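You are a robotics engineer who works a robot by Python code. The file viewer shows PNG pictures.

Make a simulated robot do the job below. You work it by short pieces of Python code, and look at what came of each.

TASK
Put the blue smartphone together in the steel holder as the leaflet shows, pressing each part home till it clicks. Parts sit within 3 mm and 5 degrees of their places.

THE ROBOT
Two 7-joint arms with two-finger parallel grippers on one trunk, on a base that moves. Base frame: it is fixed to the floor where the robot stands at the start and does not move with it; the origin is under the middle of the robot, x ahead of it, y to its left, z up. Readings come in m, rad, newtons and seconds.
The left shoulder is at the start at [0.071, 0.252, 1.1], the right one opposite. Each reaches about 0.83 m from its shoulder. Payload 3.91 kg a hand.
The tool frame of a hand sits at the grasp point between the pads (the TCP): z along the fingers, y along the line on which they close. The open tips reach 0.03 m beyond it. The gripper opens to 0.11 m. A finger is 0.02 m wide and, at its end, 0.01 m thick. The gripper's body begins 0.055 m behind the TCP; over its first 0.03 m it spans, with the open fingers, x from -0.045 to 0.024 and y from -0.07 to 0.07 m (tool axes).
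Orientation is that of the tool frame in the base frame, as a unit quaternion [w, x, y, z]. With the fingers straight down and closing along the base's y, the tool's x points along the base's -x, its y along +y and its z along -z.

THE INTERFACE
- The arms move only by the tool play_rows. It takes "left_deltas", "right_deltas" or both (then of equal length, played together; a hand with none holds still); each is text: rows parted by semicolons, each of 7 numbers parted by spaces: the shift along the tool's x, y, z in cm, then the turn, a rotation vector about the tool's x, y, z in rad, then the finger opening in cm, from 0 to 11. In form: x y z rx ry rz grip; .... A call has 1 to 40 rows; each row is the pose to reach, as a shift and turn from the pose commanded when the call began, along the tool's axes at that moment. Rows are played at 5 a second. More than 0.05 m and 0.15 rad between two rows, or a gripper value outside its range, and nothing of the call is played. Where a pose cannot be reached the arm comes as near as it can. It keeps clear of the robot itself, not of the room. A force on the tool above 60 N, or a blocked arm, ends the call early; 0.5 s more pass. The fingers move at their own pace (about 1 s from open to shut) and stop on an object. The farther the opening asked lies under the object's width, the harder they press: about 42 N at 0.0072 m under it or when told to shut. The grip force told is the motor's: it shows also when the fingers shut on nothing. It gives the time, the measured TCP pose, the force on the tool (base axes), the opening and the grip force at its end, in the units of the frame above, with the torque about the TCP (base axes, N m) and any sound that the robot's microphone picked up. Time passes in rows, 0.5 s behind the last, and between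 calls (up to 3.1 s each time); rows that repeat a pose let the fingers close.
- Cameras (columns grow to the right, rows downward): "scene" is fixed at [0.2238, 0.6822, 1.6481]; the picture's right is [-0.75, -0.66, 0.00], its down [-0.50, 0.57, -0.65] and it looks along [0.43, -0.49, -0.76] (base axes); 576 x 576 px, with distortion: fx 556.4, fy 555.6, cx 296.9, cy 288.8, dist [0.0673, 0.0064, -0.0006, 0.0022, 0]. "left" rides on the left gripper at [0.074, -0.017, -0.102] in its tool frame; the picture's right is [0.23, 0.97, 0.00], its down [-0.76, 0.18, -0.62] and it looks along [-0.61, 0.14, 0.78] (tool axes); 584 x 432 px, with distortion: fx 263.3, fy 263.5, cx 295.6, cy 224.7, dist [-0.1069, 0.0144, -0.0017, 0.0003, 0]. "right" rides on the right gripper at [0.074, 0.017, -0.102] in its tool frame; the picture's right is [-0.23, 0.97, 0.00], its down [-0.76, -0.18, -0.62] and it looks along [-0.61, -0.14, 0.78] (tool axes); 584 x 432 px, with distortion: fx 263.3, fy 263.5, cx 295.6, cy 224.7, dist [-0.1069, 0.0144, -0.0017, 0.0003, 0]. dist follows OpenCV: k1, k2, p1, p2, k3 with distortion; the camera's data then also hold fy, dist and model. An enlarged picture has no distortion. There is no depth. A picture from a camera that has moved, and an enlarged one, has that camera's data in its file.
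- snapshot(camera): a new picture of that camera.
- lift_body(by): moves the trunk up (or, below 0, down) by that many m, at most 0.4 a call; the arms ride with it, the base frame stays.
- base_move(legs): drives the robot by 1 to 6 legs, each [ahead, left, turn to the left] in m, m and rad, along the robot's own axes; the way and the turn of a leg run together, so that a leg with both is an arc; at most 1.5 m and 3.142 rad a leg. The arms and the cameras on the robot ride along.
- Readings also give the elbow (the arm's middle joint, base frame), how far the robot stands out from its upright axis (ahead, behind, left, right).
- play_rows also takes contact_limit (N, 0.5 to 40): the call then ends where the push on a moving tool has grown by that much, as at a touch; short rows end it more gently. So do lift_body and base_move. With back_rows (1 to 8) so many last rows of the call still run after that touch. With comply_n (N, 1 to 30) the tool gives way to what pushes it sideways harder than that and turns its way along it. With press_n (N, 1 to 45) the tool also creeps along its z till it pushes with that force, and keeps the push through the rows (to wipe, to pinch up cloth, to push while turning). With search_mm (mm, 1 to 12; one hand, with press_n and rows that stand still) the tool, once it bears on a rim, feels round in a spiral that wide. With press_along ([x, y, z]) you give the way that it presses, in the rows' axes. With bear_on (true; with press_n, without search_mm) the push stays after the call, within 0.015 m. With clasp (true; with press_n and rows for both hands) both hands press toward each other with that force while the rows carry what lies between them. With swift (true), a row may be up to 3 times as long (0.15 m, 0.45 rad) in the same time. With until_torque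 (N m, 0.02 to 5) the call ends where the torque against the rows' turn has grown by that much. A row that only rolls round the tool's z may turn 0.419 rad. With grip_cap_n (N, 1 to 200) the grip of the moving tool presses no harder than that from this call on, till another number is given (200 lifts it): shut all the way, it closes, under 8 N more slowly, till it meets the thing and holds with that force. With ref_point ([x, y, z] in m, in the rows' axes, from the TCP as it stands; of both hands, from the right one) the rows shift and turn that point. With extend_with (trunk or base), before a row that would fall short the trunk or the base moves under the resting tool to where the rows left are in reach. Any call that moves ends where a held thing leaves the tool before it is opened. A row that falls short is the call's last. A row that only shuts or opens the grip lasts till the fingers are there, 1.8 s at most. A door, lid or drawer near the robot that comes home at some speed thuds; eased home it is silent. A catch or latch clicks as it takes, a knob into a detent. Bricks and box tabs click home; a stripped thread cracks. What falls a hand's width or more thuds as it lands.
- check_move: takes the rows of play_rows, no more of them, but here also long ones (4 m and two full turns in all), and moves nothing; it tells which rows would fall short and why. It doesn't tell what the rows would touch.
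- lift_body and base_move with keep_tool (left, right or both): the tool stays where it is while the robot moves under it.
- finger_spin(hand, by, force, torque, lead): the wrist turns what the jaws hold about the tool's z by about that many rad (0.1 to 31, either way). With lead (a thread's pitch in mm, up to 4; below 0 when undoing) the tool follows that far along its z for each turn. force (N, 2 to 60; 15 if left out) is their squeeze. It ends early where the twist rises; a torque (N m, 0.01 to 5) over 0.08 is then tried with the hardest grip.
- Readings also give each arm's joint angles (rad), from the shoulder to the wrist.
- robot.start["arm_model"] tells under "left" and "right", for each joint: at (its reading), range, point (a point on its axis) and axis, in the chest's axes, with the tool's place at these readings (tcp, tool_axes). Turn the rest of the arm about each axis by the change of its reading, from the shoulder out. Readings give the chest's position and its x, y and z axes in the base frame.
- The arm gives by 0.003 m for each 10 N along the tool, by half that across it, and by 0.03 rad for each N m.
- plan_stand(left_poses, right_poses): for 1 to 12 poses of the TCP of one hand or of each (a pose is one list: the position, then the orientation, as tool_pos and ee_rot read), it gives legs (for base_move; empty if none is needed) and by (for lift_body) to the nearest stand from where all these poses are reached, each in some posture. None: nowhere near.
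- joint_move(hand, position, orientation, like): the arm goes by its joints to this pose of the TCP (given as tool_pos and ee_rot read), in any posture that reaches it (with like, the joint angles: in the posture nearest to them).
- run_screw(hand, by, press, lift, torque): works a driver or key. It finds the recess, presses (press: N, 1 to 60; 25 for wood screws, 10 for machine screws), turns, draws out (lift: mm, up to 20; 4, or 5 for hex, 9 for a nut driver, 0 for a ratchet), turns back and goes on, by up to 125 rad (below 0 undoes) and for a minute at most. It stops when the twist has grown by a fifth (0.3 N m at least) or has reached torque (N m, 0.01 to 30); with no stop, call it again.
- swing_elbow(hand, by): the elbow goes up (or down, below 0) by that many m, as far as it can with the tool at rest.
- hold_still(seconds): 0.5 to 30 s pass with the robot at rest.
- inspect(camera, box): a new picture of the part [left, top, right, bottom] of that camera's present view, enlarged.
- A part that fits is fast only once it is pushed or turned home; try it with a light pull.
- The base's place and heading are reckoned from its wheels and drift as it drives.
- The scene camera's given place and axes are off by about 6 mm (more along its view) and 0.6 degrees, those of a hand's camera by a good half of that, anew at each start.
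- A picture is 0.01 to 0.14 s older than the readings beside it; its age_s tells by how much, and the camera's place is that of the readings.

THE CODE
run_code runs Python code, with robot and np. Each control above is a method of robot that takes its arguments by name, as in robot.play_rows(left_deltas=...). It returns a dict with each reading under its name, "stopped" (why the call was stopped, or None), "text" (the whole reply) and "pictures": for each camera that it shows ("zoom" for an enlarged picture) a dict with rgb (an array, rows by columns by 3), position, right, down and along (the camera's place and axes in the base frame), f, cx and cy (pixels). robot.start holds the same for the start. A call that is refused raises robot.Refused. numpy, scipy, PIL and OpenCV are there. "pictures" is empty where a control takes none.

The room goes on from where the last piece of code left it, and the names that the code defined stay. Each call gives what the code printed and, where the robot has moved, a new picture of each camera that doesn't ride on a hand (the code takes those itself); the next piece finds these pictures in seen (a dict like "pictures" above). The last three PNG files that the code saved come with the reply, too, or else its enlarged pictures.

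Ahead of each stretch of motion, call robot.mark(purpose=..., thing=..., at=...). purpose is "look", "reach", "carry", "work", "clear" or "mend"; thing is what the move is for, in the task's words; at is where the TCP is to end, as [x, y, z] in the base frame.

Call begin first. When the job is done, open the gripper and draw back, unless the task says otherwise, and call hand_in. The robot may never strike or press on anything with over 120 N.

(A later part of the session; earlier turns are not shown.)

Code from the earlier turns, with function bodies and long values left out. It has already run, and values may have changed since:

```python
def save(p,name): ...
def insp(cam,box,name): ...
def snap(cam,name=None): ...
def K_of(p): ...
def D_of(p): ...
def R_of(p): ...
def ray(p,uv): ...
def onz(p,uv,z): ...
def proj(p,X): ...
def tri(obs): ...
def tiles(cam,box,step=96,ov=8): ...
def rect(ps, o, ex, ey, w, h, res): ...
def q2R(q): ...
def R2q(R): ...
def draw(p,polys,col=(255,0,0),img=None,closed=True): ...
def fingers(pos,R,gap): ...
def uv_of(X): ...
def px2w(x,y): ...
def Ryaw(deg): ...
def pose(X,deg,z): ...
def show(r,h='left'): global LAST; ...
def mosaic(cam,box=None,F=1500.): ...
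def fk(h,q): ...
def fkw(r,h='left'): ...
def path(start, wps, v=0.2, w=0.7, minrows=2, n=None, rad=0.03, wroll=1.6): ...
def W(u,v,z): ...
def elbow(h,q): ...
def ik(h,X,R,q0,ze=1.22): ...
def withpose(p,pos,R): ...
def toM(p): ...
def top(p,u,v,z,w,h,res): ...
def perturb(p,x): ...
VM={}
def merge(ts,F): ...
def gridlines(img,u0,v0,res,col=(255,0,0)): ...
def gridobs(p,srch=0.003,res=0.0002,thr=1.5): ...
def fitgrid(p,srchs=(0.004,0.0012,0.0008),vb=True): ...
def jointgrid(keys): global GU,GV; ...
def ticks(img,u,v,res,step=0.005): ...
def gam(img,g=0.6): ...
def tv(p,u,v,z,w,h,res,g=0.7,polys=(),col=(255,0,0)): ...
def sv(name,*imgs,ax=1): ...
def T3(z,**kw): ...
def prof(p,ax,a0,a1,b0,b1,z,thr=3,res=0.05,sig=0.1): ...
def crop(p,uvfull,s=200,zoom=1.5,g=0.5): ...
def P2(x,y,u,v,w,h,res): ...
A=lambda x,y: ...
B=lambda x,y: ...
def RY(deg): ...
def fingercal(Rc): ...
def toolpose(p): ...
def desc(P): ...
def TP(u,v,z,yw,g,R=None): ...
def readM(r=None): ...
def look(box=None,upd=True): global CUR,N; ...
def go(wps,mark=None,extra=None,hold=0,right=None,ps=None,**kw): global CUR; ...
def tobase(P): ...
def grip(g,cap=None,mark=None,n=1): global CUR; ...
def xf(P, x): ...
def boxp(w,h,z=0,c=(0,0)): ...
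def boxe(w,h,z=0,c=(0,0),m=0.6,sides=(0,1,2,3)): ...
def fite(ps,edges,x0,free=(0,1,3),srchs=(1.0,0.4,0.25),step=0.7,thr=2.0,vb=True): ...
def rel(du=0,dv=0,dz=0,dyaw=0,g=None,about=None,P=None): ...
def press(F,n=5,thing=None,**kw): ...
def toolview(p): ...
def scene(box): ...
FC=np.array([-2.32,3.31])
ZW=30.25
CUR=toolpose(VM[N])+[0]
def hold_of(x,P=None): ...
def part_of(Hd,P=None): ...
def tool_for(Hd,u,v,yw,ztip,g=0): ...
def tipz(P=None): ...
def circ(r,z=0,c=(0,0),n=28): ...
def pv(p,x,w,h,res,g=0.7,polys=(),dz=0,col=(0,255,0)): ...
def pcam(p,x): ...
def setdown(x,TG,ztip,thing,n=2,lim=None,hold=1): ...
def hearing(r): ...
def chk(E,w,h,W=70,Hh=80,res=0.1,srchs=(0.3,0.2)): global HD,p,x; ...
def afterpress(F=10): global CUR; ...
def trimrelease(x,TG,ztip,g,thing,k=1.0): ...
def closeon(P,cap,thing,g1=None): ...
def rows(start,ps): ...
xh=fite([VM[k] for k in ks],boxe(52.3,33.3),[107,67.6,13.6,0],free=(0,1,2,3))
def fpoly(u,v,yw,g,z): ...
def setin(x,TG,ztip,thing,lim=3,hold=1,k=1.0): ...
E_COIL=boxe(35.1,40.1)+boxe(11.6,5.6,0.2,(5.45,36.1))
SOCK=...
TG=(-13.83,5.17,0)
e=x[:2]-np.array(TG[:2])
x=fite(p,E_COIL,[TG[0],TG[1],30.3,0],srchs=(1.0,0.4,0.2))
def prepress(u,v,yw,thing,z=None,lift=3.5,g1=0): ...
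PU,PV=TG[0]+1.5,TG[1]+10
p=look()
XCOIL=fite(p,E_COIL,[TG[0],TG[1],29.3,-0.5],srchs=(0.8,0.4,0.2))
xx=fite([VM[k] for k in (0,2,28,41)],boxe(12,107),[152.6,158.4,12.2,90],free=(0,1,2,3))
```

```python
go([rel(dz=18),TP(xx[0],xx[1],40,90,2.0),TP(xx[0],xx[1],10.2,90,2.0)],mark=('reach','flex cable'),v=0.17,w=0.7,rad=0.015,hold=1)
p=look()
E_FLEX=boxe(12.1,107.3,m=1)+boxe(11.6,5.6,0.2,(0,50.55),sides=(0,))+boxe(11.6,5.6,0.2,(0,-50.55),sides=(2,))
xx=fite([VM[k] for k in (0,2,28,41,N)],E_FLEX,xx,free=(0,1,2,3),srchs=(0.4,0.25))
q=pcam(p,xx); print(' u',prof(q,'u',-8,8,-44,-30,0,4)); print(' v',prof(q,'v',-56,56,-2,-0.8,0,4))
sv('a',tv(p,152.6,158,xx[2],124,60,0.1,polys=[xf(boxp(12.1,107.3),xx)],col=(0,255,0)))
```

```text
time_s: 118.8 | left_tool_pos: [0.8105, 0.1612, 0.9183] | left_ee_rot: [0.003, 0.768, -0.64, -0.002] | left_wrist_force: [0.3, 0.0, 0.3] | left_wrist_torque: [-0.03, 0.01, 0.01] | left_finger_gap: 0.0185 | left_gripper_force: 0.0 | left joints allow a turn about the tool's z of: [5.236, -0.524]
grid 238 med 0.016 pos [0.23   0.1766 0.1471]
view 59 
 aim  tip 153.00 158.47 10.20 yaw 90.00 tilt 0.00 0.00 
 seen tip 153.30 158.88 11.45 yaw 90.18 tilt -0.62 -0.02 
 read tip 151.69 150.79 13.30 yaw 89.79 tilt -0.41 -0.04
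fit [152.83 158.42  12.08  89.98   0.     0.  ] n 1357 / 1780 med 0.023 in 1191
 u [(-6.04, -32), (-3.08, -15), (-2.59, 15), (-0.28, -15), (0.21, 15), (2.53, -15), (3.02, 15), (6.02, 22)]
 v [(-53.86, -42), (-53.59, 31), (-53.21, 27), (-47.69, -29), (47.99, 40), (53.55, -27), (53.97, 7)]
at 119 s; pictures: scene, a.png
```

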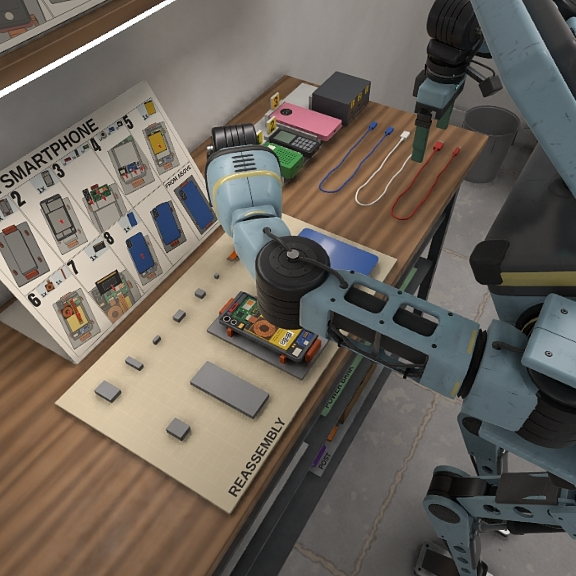

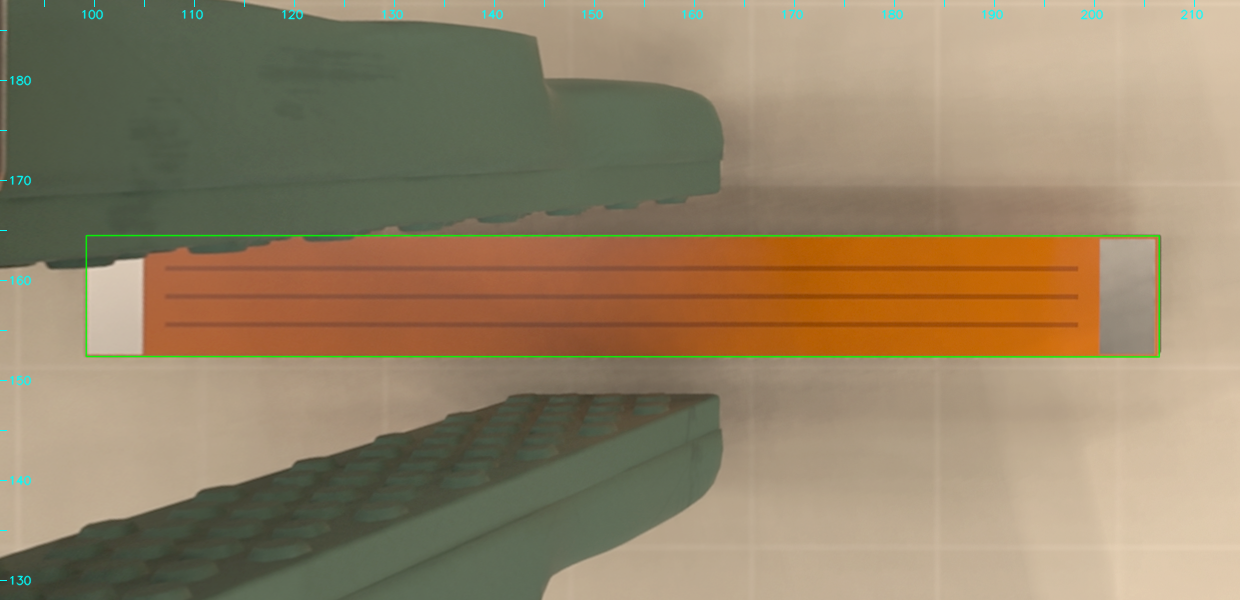

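```python
r=closeon(TP(xx[0],xx[1]+0.2,10.2,90,5),7,'flex cable',1.6)
p=look()
x=fite(p,E_FLEX,xx,srchs=(0.9,0.3,0.15)); HD=hold_of(x); print(HD[0]*1000)
sv('b',tv(p,152.6,158,xx[2],124,50,0.12,polys=[xf(boxp(12.1,107.3),x)],col=(0,255,0)))
TG=(11.65,-9.25,0)
if abs(r['left_finger_gap']-0.0115)<0.0015 and tipz()<11:
    go([rel(dz=34),tool_for(HD,*TG,45),tool_for(HD,*TG,ZW+3.0)],mark=('carry','flex cable'),v=0.14,w=0.68,rad=0.012,hold=1)
    chk(E_FLEX,12.1,107.3,90,130,0.13,srchs=(0.5,0.25,0.15))
    fite(p,E_FLEX,x,free=(0,1,2,3,4),srchs=(0.3,0.15))
```

```text
time_s: 119.7 | left_tool_pos: [0.8101, 0.1614, 0.9176] | left_ee_rot: [-0.002, 0.765, -0.644, 0.004] | left_wrist_force: [0.0, -0.1, -0.2] | left_mean force: [0.05, 0.06, -0.36] | left_wrist_torque: [0.02, 0.0, -0.01] | left_finger_gap: 0.0115 | left_gripper_force: 9.5 | left joints allow a turn about the tool's z of: [5.411, -0.524]
grid 241 med 0.017 pos [0.2297 0.1739 0.146 ]
view 60 
 aim  tip 152.83 158.62 10.20 yaw 90.00 tilt 0.00 0.00 
 seen tip 153.22 158.99 9.85 yaw 89.69 tilt 0.30 -0.18 
 read tip 151.51 150.89 12.60 yaw 89.22 tilt 0.47 -0.21
fit [152.95 158.77  12.08  89.8    0.     0.  ] n 228 / 356 med 0.02 in 212
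[-0.2665  0.212  27.7615]
time_s: 123.3 | left_tool_pos: [0.6187, 0.2703, 0.9415] | left_ee_rot: [0.001, -0.089, 0.996, 0.001] | left_wrist_force: [-0.6, -0.1, -0.1] | left_wrist_torque: [0.02, 0.0, 0.01] | left_finger_gap: 0.0115 | left_gripper_force: 9.5 | left joints allow a turn about the tool's z of: [4.189, -1.745]
grid 452 med 0.017 pos [ 0.0275 -0.0878  0.1686]
view 61 
 aim  tip 11.86 -9.52 33.25 yaw -0.11 tilt 0.00 0.00 
 seen tip 11.28 -10.81 32.90 yaw -0.07 tilt 0.08 0.10 
 read tip 9.10 -17.39 36.50 yaw -0.39 tilt 0.13 0.10
fit [ 11.02 -10.48  35.14   0.03   0.25   0.4 ] n 247 / 356 med 0.029 in 208
 slip [-0.06  0.07 -0.01]  ERR [-0.63 -1.23  0.03]
fit [ 11.1  -10.66  35.69   0.04  -0.06   0.4 ] n 243 / 356 med 0.027 in 232
at 123 s; pictures: scene, b.png, a.png
```

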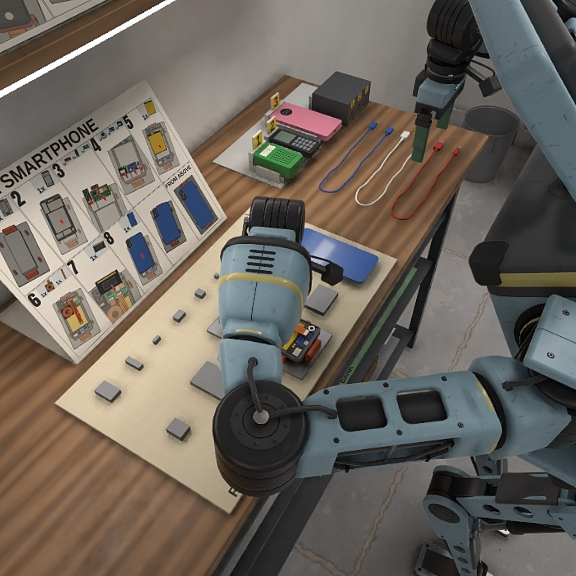

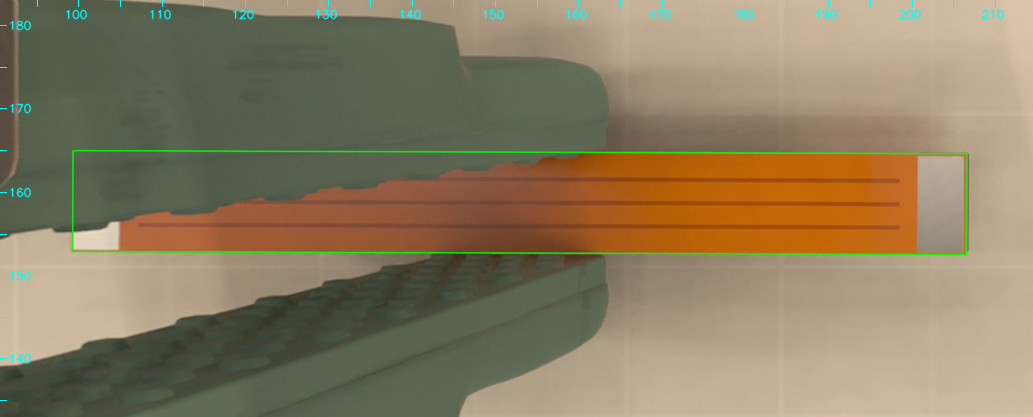

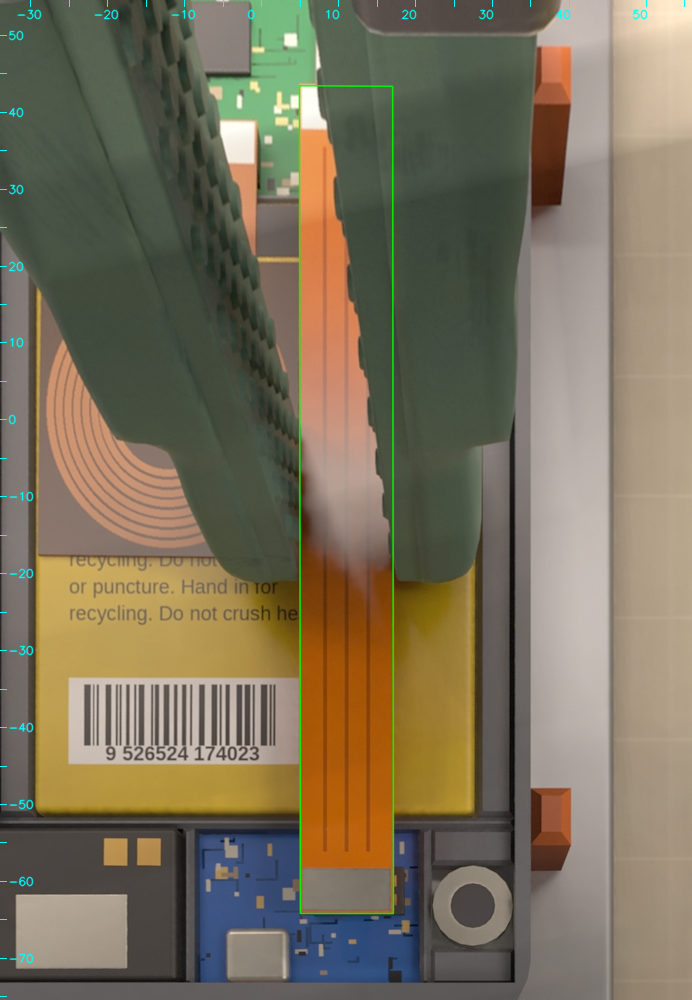

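```python
setdown(x,TG,29.8,'flex cable',hold=1)
chk(E_FLEX,12.1,107.3,90,130,0.25,srchs=(0.4,0.25,0.15))
e=x[:2]-np.array(TG[:2])
if np.abs(e).max()<0.45 and abs(x[3])<0.3: grip(1.6,mark=('carry','flex cable'))
else: trimrelease(x,TG,29.7,1.6,'flex cable',0.65)
p=look()
x=fite(p,E_FLEX,[TG[0],TG[1],30.4,0],srchs=(1.0,0.4,0.2))
fite(p,E_FLEX,x,free=range(5),srchs=(0.3,0.2))
sv('a',tv(p,x[0],x[1],x[2],90,130,0.13,polys=[boxp(12.1,107.3,x[2],TG[:2])],col=(0,255,0)))
```

```text
time_s: 124.0 | left_tool_pos: [0.6204, 0.2696, 0.9365] | left_ee_rot: [0.0, -0.089, 0.996, 0.0] | left_wrist_force: [0.3, 0.5, -1.2] | left_wrist_torque: [-0.02, 0.0, -0.01] | left_finger_gap: 0.0115 | left_gripper_force: 9.1 | left joints allow a turn about the tool's z of: [4.014, -1.745]
grid 440 med 0.017 pos [ 0.0285 -0.0861  0.1655]
view 62 
 aim  tip 11.91 -9.58 29.80 yaw -0.10 tilt 0.08 0.10 
 seen tip 12.18 -9.19 29.80 yaw 0.03 tilt 0.05 0.11 
 read tip 10.15 -15.91 31.50 yaw -0.39 tilt 0.00 0.00
fit [11.92 -8.86 32.04  0.12  0.23  0.41] n 249 / 356 med 0.022 in 229
 slip [-0.04  0.07 -0.02]  ERR [0.27 0.39 0.12]
time_s: 124.6 | left_tool_pos: [0.6202, 0.2694, 0.9366] | left_ee_rot: [0.0, -0.089, 0.996, 0.0] | left_wrist_force: [-0.9, 0.7, 0.2] | left_mean force: [-0.11, 0.22, -0.15] | left_wrist_torque: [0.0, 0.01, 0.02] | left_finger_gap: 0.0163 | left_gripper_force: 0.0 | left joints allow a turn about the tool's z of: [4.014, -1.745]
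grid 435 med 0.017 pos [ 0.0286 -0.0865  0.1652]
view 63 
 aim  tip 12.18 -9.19 29.80 yaw 0.03 tilt 0.05 0.11 
 seen tip 12.18 -9.58 29.48 yaw 0.04 tilt 0.05 0.12 
 read tip 10.31 -16.15 31.60 yaw -0.39 tilt 0.00 0.00
fit [11.98 -9.22 30.4   0.13  0.    0.  ] n 290 / 356 med 0.019 in 275
fit [12.04 -9.37 30.81  0.15 -0.25  0.  ] n 288 / 356 med 0.017 in 283
at 125 s; pictures: scene, a.png
```

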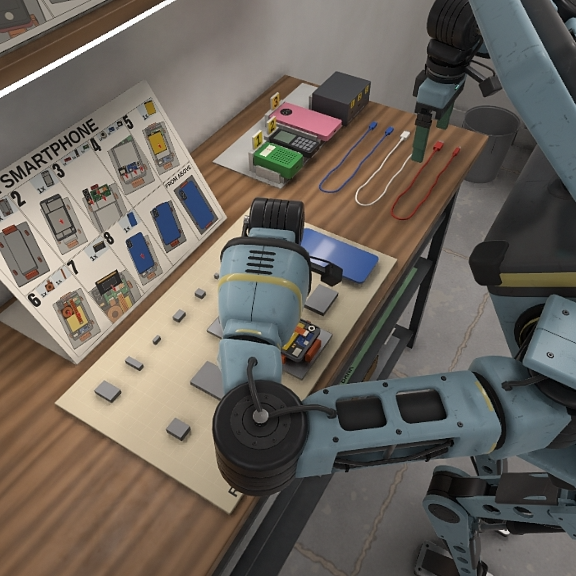

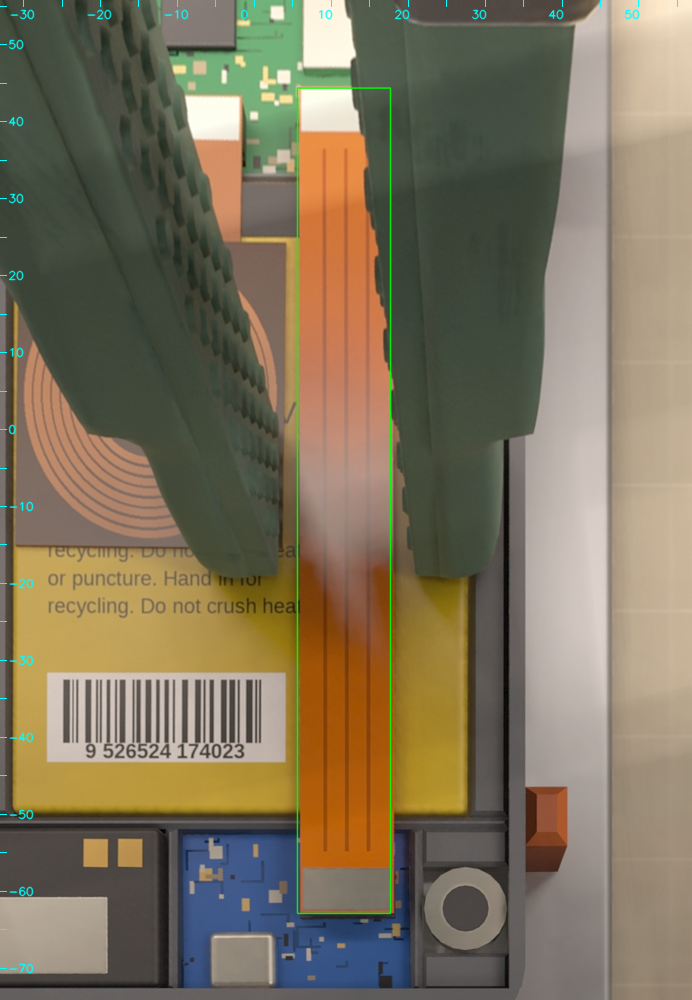

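```python
PU,PV=13.0,TG[1]
prepress(PU,PV,0,'flex cable',lift=5)
r=press(10,5,'flex cable')
p=look(); afterpress()
XFLEX=fite(p,E_FLEX,[x[0],x[1],29.1,0],srchs=(0.8,0.4,0.2)); fite(p,E_FLEX,XFLEX,free=range(5),srchs=(0.3,0.2))
sv('a',tv(p,x[0],x[1],29.1,90,130,0.2,polys=[boxp(12.1,107.3,29.1,TG[:2])],col=(0,255,0)))
if hearing(r):
    go([rel(dz=18),TP(xh[0],xh[1],38,0,6.0),TP(xh[0],xh[1],10.5,0,6.0)],mark=('reach','black shield'),v=0.14,rad=0.015,hold=1)
    p=look()
    xh=fite([VM[k] for k in (0,2,12,42,N)],boxe(52.3,33.3),xh,free=(0,1,2,3),srchs=(0.4,0.25))
    q=pcam(p,xh); print(' u',prof(q,'u',-29,29,12,14,0,4)); print(' v',prof(q,'v',-20,20,-10,10,0,4))
    sv('b',pv(p,xh,90,60,0.08,polys=[boxp(52.3,33.3)]))
```

```text
time_s: 125.6 | left_tool_pos: [0.6214, 0.2683, 0.9426] | left_ee_rot: [0.0, -0.089, 0.996, -0.001] | left_wrist_force: [-0.1, -0.2, -0.1] | left_wrist_torque: [-0.03, -0.01, -0.01] | left_finger_gap: 0.0 | left_gripper_force: 29.2 | left joints allow a turn about the tool's z of: [4.014, -1.745]
time_s: 126.8 | left_tool_pos: [0.6213, 0.2688, 0.9383] | left_ee_rot: [0.002, -0.09, 0.996, -0.001] | left_wrist_force: [-0.4, 1.7, 11.1] | left_mean force: [-0.16, 0.37, 6.68] | left_wrist_torque: [0.03, 0.06, -0.02] | left_finger_gap: 0.0 | left_gripper_force: 29.1 | left joints allow a turn about the tool's z of: [4.014, -1.745] | heard: snap
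grid 439 med 0.016 pos [ 0.0295 -0.0863  0.1647]
view 64 
 aim  tip 13.00 -9.25 34.48 yaw 0.00 tilt 0.00 0.00 
 seen tip 13.15 -8.91 29.25 yaw 0.08 tilt 0.25 0.07 
 read tip 11.17 -15.06 33.30 yaw -0.27 tilt 0.22 -0.14
fit [11.68 -9.11 29.1   0.1   0.    0.  ] n 155 / 356 med 0.016 in 153
fit [11.56 -9.31 28.15  0.36 -2.07  0.  ] n 157 / 356 med 0.014 in 154
time_s: 129.1 | left_tool_pos: [0.7142, 0.1902, 0.9188] | left_ee_rot: [0.002, -0.089, 0.996, 0.0] | left_wrist_force: [0.5, -0.4, -0.1] | left_wrist_torque: [0.0, -0.01, 0.01] | left_finger_gap: 0.0602 | left_gripper_force: 0.0 | left joints allow a turn about the tool's z of: [4.014, -1.745]
grid 301 med 0.015 pos [ 0.1248 -0.009   0.1465]
view 65 
 aim  tip 107.88 68.45 10.50 yaw 0.00 tilt 0.00 0.00 
 seen tip 108.38 68.30 11.05 yaw 0.00 tilt 0.21 0.14 
 read tip 105.46 61.80 13.80 yaw -0.39 tilt 0.23 -0.02
fit [107.74  68.32  12.91  -0.03   0.     0.  ] n 1107 / 1180 med 0.035 in 927
 u [(-26.17, -47), (-22.13, 53), (22.11, -54), (26.22, 56)]
 v [(-16.83, -7), (-10.46, 5), (10.54, 48), (14.71, -45), (16.66, 47)]
at 129 s; pictures: scene, a.png, b.png
```

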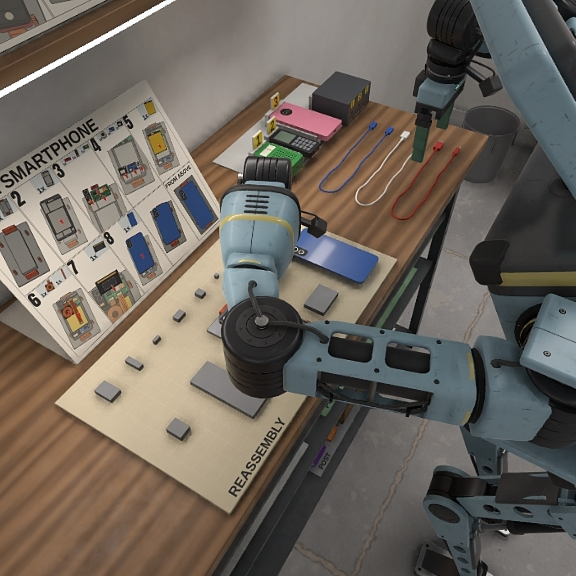

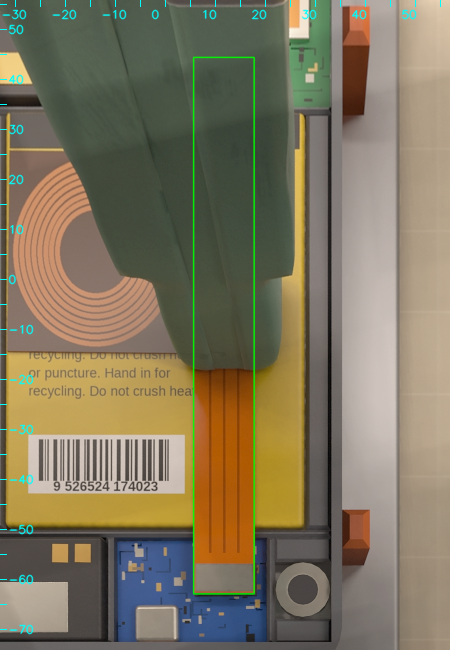

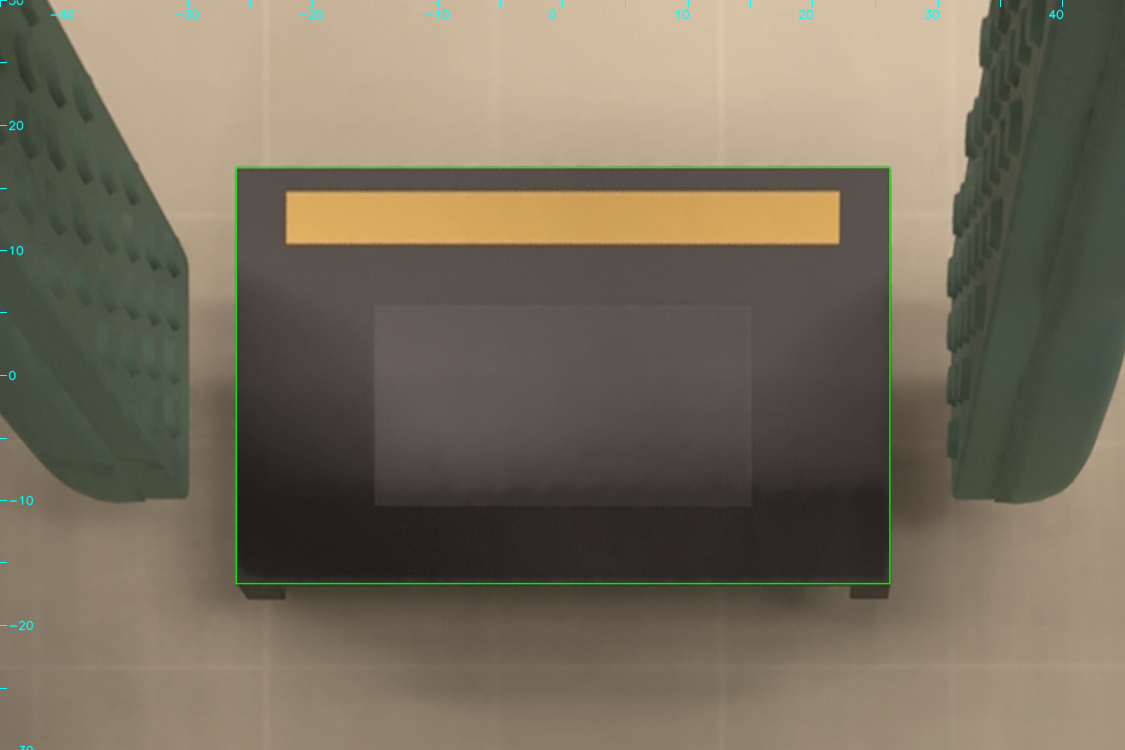

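```python
E_SH=boxe(52.35,33.3,sides=(2,))+boxe(44.2,4.15,0.2,(0,12.5))
fite(p,E_SH,xh,srchs=(0.3,0.2))
r=closeon(TP(xh[0]+0.2,xh[1],10.5,0,5),8,'black shield',5.65)
p=look()
x=fite(p,E_SH,xh,srchs=(0.9,0.3,0.15)); HD=hold_of(x); print(HD[0]*1000)
TG=(FC[0]+9.03-0.35,FC[1]+49.5,0)
if abs(r['left_finger_gap']-0.052)<0.0015 and tipz()<11.4:
    go([rel(dz=32),tool_for(HD,*TG,43),tool_for(HD,*TG,ZW+3.5)],mark=('carry','black shield'),v=0.13,rad=0.012,hold=1)
    chk(E_SH,52.3,33.3,100,80,0.11,srchs=(0.5,0.25,0.15))
```

```text
fit [107.76  68.31  12.91   0.     0.     0.  ] n 203 / 203 med 0.007 in 203
time_s: 130.4 | left_tool_pos: [0.715, 0.1894, 0.9179] | left_ee_rot: [-0.003, -0.09, 0.996, -0.003] | left_wrist_force: [-0.2, -0.1, -0.6] | left_mean force: [0.26, 0.0, 0.1] | left_wrist_torque: [0.02, 0.01, 0.04] | left_finger_gap: 0.052 | left_gripper_force: 8.3 | left joints allow a turn about the tool's z of: [4.014, -1.92]
grid 292 med 0.015 pos [ 0.1236 -0.0078  0.1469]
view 66 
 aim  tip 107.94 68.32 10.50 yaw 0.00 tilt 0.00 0.00 
 seen tip 107.87 68.46 10.74 yaw -0.00 tilt -0.25 -0.15 
 read tip 106.55 62.12 12.90 yaw -0.27 tilt -0.37 -0.31
fit [107.55  68.07  12.91  -0.4    0.     0.  ] n 203 / 203 med 0.011 in 203
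[ 0.4029  0.3189 27.8371]
time_s: 132.4 | left_tool_pos: [0.6816, 0.2855, 0.942] | left_ee_rot: [0.002, -0.093, 0.996, -0.001] | left_wrist_force: [0.7, 0.4, -0.6] | left_wrist_torque: [0.01, 0.02, 0.0] | left_finger_gap: 0.052 | left_gripper_force: 8.4 | left joints allow a turn about the tool's z of: [4.014, -1.92]
grid 540 med 0.018 pos [ 0.0231 -0.024   0.169 ]
view 67 
 aim  tip 6.68 53.22 33.75 yaw 0.40 tilt 0.00 0.00 
 seen tip 6.36 53.38 33.59 yaw 0.48 tilt 0.31 0.00 
 read tip 5.85 47.28 37.00 yaw 0.07 tilt 0.22 -0.14
fit [ 6.06 52.97 35.75  0.09  0.55  0.15] n 195 / 203 med 0.022 in 182
 slip [0.01 0.   0.01]  ERR [-0.3   0.16  0.09]
at 132 s; pictures: scene, a.png
```

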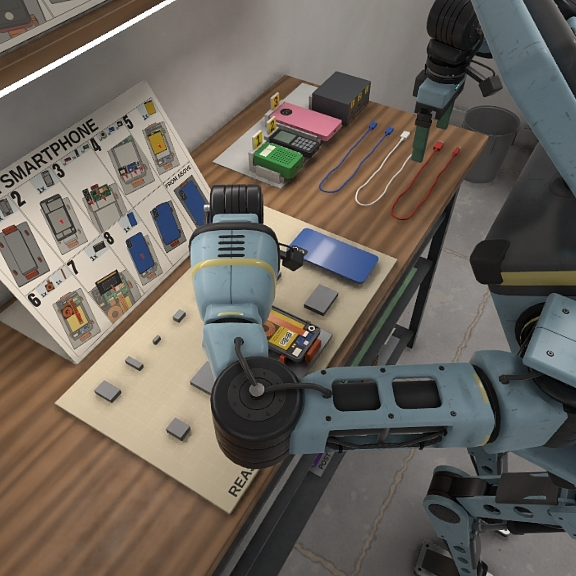

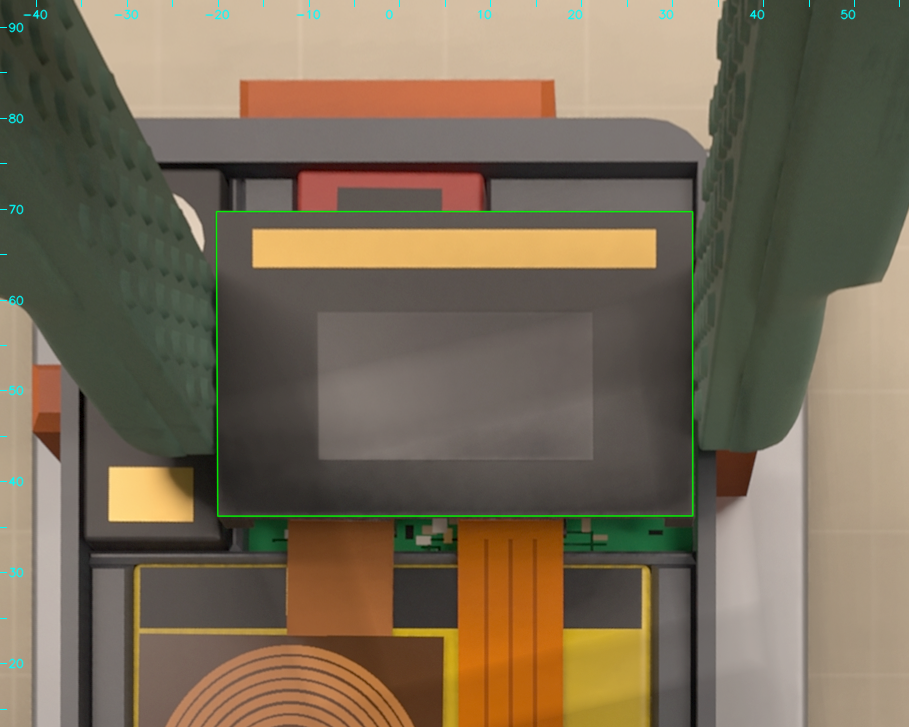

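```python
xx_=x.copy(); xx_[:2]=np.array(TG[:2])+0.6*(x[:2]-np.array(TG[:2]))
setdown(xx_,TG,ZW+0.4,'black shield',hold=1)
chk(E_SH,52.3,33.3,100,80,0.2,srchs=(0.4,0.25,0.15))
e=x[:2]-np.array(TG[:2])
if -0.35<e[0]<0.4 and abs(e[1])<0.5:
    grip(5.65,mark=('carry','black shield'))
    p=look()
    x=fite(p,E_SH,[TG[0],TG[1],31.2,0],srchs=(1.0,0.4,0.2))
    fite(p,E_SH+boxe(52.35,33.3,sides=(0,1,3)),x,free=range(6),srchs=(0.3,0.2))
    sv('a',tv(p,x[0],x[1],x[2],100,80,0.11,polys=[boxp(52.3,33.3,x[2],(FC[0]+9.03,FC[1]+49.56))],col=(0,255,0)))
```

```text
time_s: 133.1 | left_tool_pos: [0.6813, 0.2853, 0.9392] | left_ee_rot: [0.002, -0.093, 0.996, -0.001] | left_wrist_force: [-0.9, -0.1, -0.5] | left_wrist_torque: [0.0, 0.01, -0.01] | left_finger_gap: 0.052 | left_gripper_force: 8.0 | left joints allow a turn about the tool's z of: [4.014, -1.92]
grid 536 med 0.017 pos [ 0.023  -0.0242  0.1666]
view 68 
 aim  tip 6.55 53.29 30.65 yaw 0.39 tilt 0.31 0.00 
 seen tip 6.26 53.16 31.23 yaw 0.50 tilt 0.29 0.03 
 read tip 5.99 46.95 34.20 yaw 0.07 tilt 0.22 -0.14
fit [ 5.95 52.75 33.39  0.11  0.53  0.18] n 203 / 203 med 0.025 in 201
 slip [0.01 0.01 0.  ]  ERR [-0.41 -0.06  0.11]
at 133 s; pictures: scene, a.png
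```

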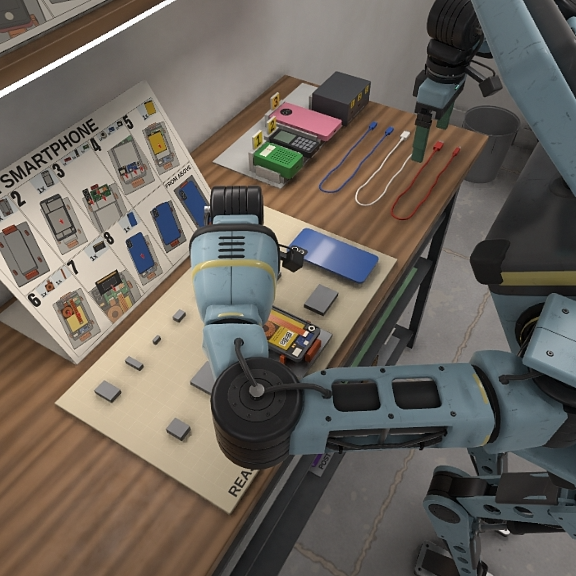

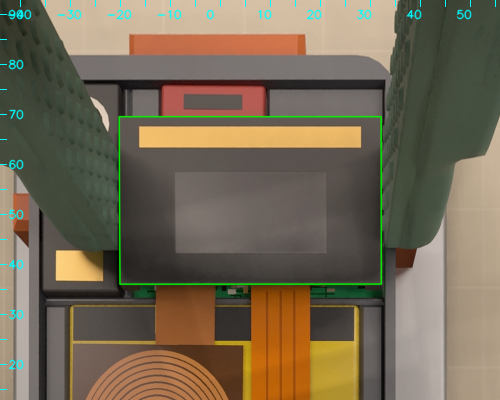

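```python
trimrelease(x,TG,ZW+0.3,5.65,'black shield',1.0)
p=look()
x=fite(p,E_SH,[TG[0],TG[1],31.2,0],srchs=(1.0,0.4,0.2))
fite(p,E_SH+boxe(52.35,33.3,sides=(1,3)),x,free=range(6),srchs=(0.3,0.2))
sv('a',tv(p,x[0],x[1],x[2],100,80,0.11,polys=[boxp(52.3,33.3,x[2],(FC[0]+9.03,FC[1]+49.56))],col=(0,255,0)))
```

```text
time_s: 134.0 | left_tool_pos: [0.6811, 0.2868, 0.9389] | left_ee_rot: [0.003, -0.089, 0.996, 0.0] | left_wrist_force: [-0.2, -0.3, -0.1] | left_mean force: [-0.09, -0.1, 0.05] | left_wrist_torque: [0.03, -0.01, -0.01] | left_finger_gap: 0.0561 | left_gripper_force: 0.0 | left joints allow a turn about the tool's z of: [4.014, -1.92]
grid 529 med 0.017 pos [ 0.0224 -0.0244  0.1658]
view 69 
 aim  tip 6.67 53.22 30.55 yaw 0.40 tilt 0.29 0.03 
 seen tip 6.37 53.16 30.40 yaw 0.00 tilt 0.30 -0.01 
 read tip 4.43 47.09 33.90 yaw -0.39 tilt 0.34 -0.03
fit [ 6.53 52.88 31.2  -0.08  0.    0.  ] n 165 / 203 med 0.013 in 165
fit [ 6.55 52.74 31.33  0.08  0.36  0.24] n 254 / 293 med 0.011 in 245
at 134 s; pictures: scene, a.png
```

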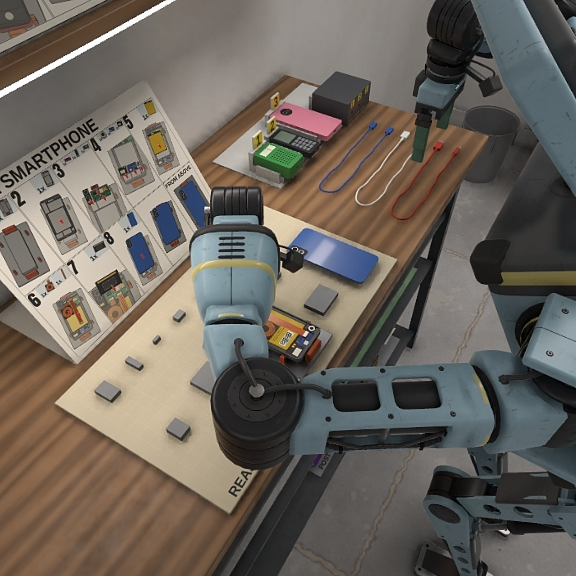

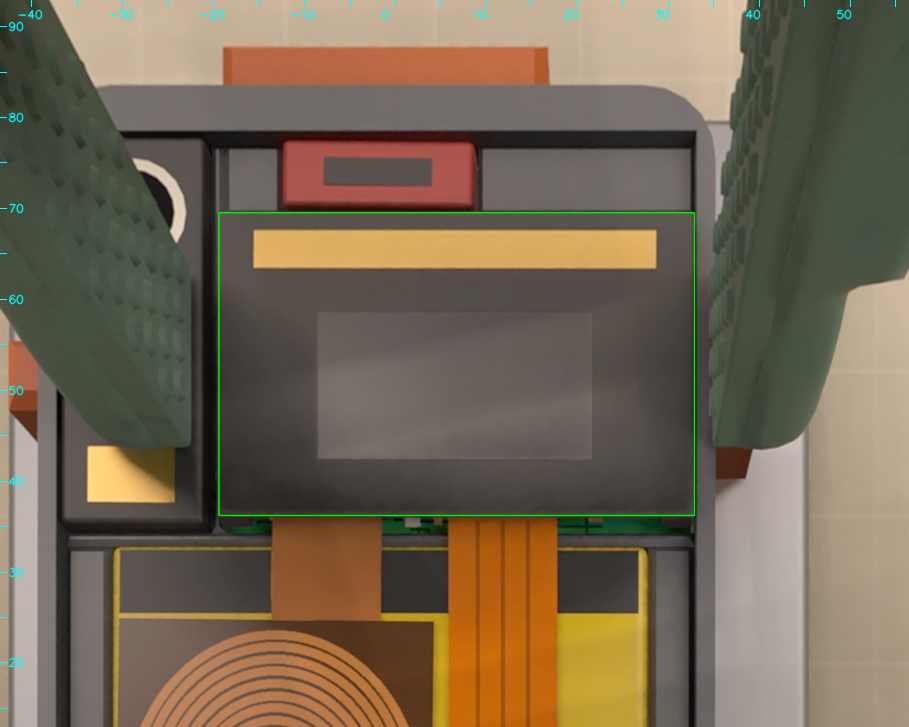

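```python
PU,PV=6.6,52.85
prepress(PU,PV,0,'black shield',lift=4.5)
r=press(10,5,'black shield')
p=look(); afterpress()
XSH=fite(p,E_SH+boxe(52.35,33.3,sides=(1,3)),[x[0],x[1],30.0,0],srchs=(0.5,0.3,0.2))
sv('a',tv(p,x[0],x[1],30,100,80,0.16,polys=[boxp(52.3,33.3,30,(FC[0]+9.03,FC[1]+49.56))],col=(0,255,0)))
sv('b',*[tv(VM[k],212,-2,14,100,180,0.2) for k in (0,1,47)])
sv('c',*[tv(VM[k],190,60,14,50,50,0.09,0.6) for k in (41,47,66)])
```

```text
time_s: 135.2 | left_tool_pos: [0.6826, 0.2856, 0.942] | left_ee_rot: [-0.004, -0.088, 0.996, 0.0] | left_wrist_force: [0.4, 0.6, 0.5] | left_wrist_torque: [0.0, -0.02, 0.0] | left_finger_gap: 0.0 | left_gripper_force: 31.5 | left joints allow a turn about the tool's z of: [4.014, -1.92]
time_s: 136.4 | left_tool_pos: [0.6822, 0.2849, 0.9379] | left_ee_rot: [0.002, -0.089, 0.996, -0.003] | left_wrist_force: [-0.6, -0.3, 11.7] | left_mean force: [0.49, -0.35, 6.21] | left_wrist_torque: [0.02, 0.03, -0.02] | left_finger_gap: 0.0 | left_gripper_force: 32.0 | left joints allow a turn about the tool's z of: [4.014, -1.92] | heard: snap
grid 571 med 0.017 pos [ 0.0233 -0.0236  0.1655]
view 70 
 aim  tip 6.60 52.85 34.90 yaw 0.00 tilt 0.00 0.00 
 seen tip 7.49 53.73 29.97 yaw -0.04 tilt 0.21 -0.08 
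 read tip 6.67 47.75 32.90 yaw -0.39 tilt 0.20 -0.36
fit [ 7.03 52.84 30.    0.03  0.    0.  ] n 82 / 293 med 0.007 in 72
at 136 s; pictures: scene, a.png, b.png, c.png
```

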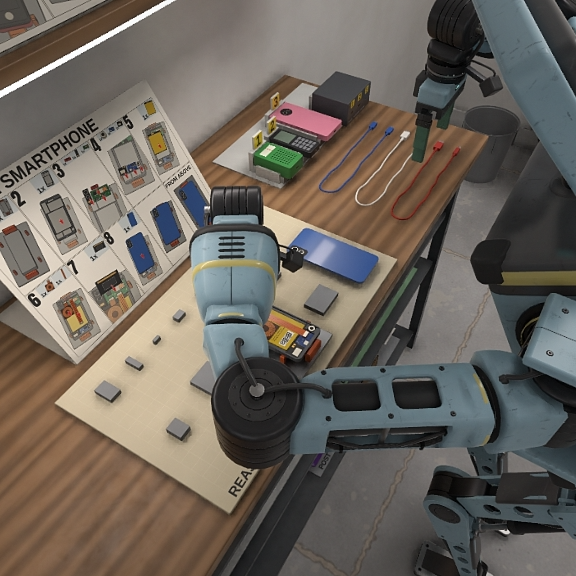

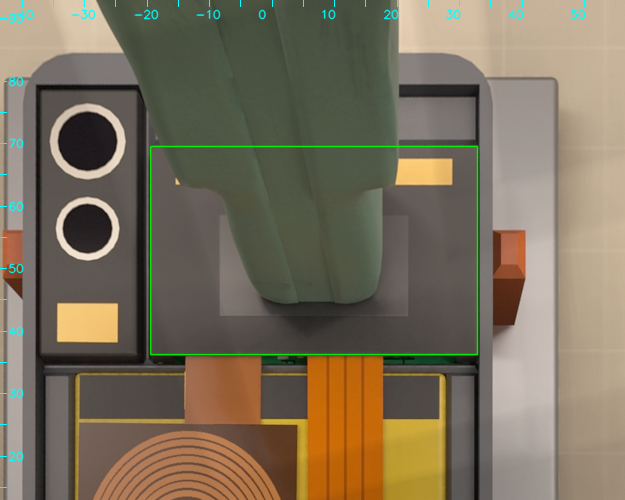

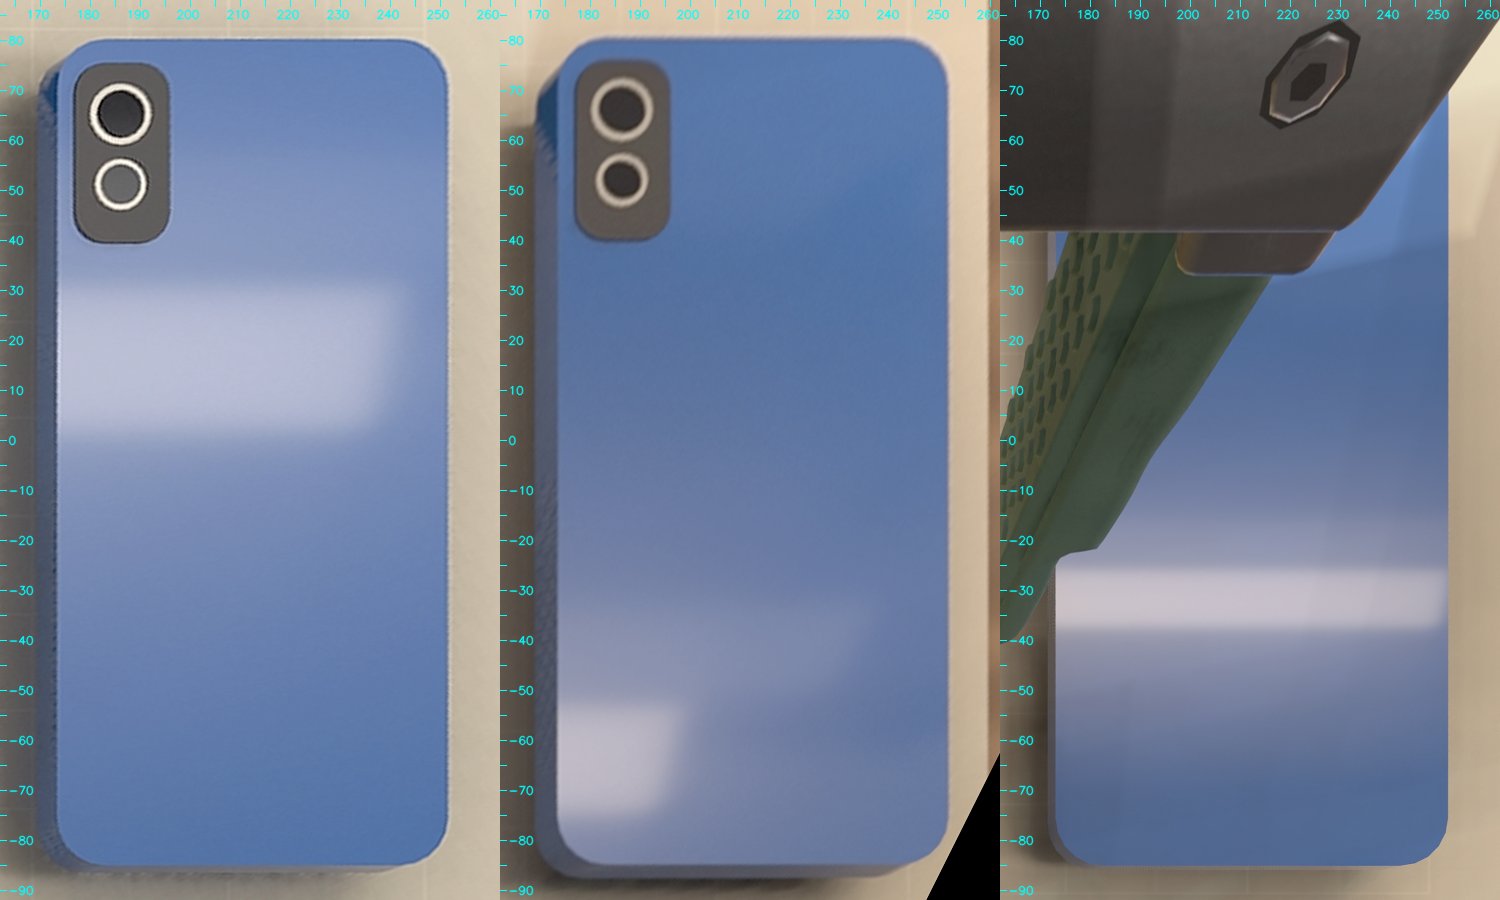

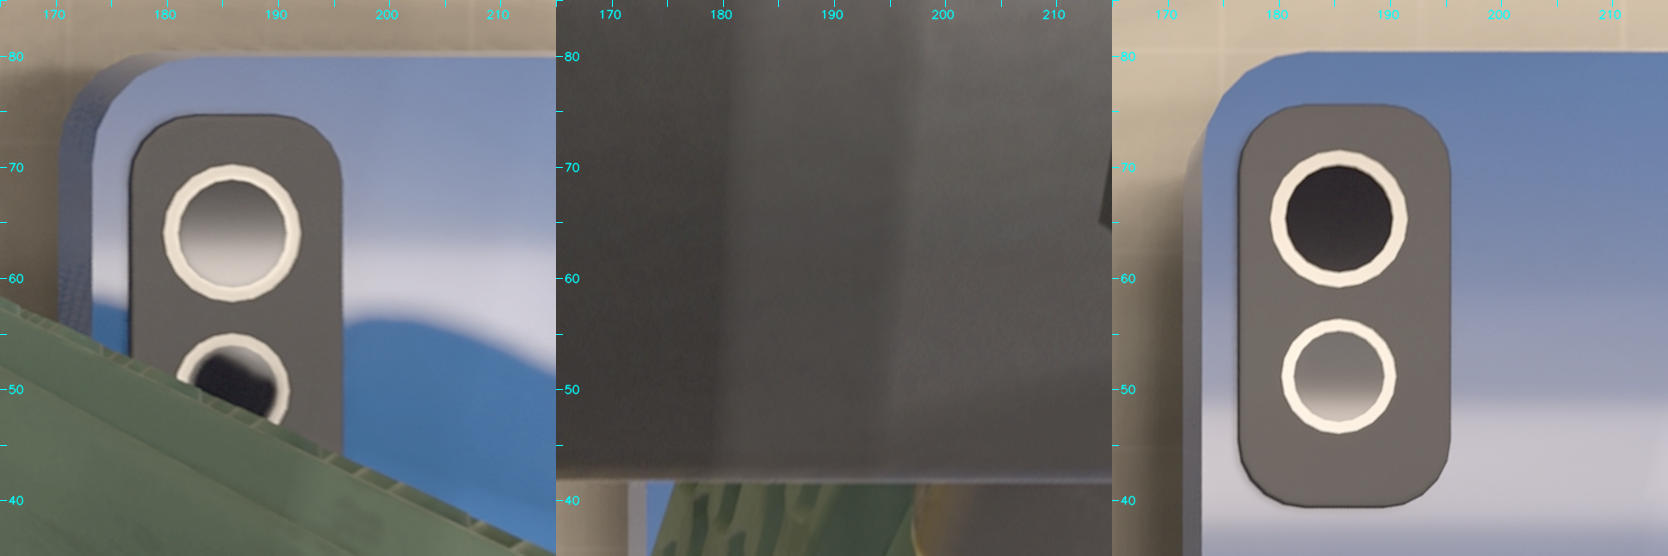

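```python
E_BK=boxe(78,165,m=11)
xk2=fite([VM[k] for k in (0,1,41,47,66)],E_BK,[212,-2.5,14.5,0],free=(0,1,2,3))
go([rel(dz=18),TP(xk2[0],xk2[1],40,0,8.8),TP(xk2[0],xk2[1],8.5,0,8.8)],mark=('reach','blue back cover'),v=0.16,rad=0.015,hold=1)
p=look()
xk2=fite([VM[k] for k in (0,1,41,47,66,N)],E_BK,xk2,free=range(6),srchs=(0.5,0.3))
for k in (41,66,47,N):
    q=pcam(VM[k],xk2); print(k,(q['position']*1000).round(),' u',prof(q,'u',-43,43,-60,-50,0,4),prof(q,'u',-43,43,25,30,0,4),' v',prof(q,'v',-87,87,-10,0,0,4))
sc=scene([200,280,345,385])
sv('a',pv(p,xk2,130,180,0.2,polys=[boxp(78,165)]),tv(sc,FC[0],FC[1],29.5,90,180,0.2),tv(p,FC[0],FC[1],29.5,90,180,0.2))
```

```text
fit [211.75  -2.66  14.75  -0.02   0.     0.  ] n 2074 / 2840 med 0.056 in 1567
time_s: 139.0 | left_tool_pos: [0.6647, 0.0732, 0.915] | left_ee_rot: [-0.002, -0.091, 0.996, 0.001] | left_wrist_force: [-0.1, -0.9, 0.6] | left_wrist_torque: [0.04, 0.0, 0.01] | left_finger_gap: 0.0878 | left_gripper_force: 0.1 | left joints allow a turn about the tool's z of: [4.363, -1.571]
grid 124 med 0.017 pos [ 0.2295 -0.078   0.1443]
view 71 
 aim  tip 211.75 -2.66 8.50 yaw 0.00 tilt 0.00 0.00 
 seen tip 212.57 -1.81 8.25 yaw 0.17 tilt -0.24 0.26 
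 read tip 211.28 -8.61 10.00 yaw -0.16 tilt -0.22 0.14
fit [211.82  -2.63  14.68   0.01   0.05  -0.09] n 2544 / 3408 med 0.039 in 2228
41 [-131.  100.  139.]  u [(-42.02, 9), (-38.99, 8)] [(-42.05, 5), (-38.99, 13)]  v [(58.64, 5), (82.65, 15), (83.23, -10)]
66 [-88.  -5. 132.]  u [] [(-40.74, 13), (-39.03, 28), (38.98, 35)]  v [(-6.83, 5), (-6.49, 5), (-6.04, 5), (-5.73, 5), (-3.85, 5), (82.56, 40)]
47 [ -87. -107.  139.]  u [(-40.6, 12), (-39.03, 23), (39.06, 31)] [(-36.37, 4), (39.05, 33)]  v [(-83.36, 7), (-82.53, -14), (34.76, 10), (35.29, -9), (43.41, 10), (43.91, -6)]
71 [ 18. -75. 130.]  u [(-39.12, -21), (39.06, 25)] [(-39.0, -23), (39.09, 20)]  v [(-82.5, -22), (-13.67, 13), (65.15, -30)]
at 139 s; pictures: scene, a.png
```

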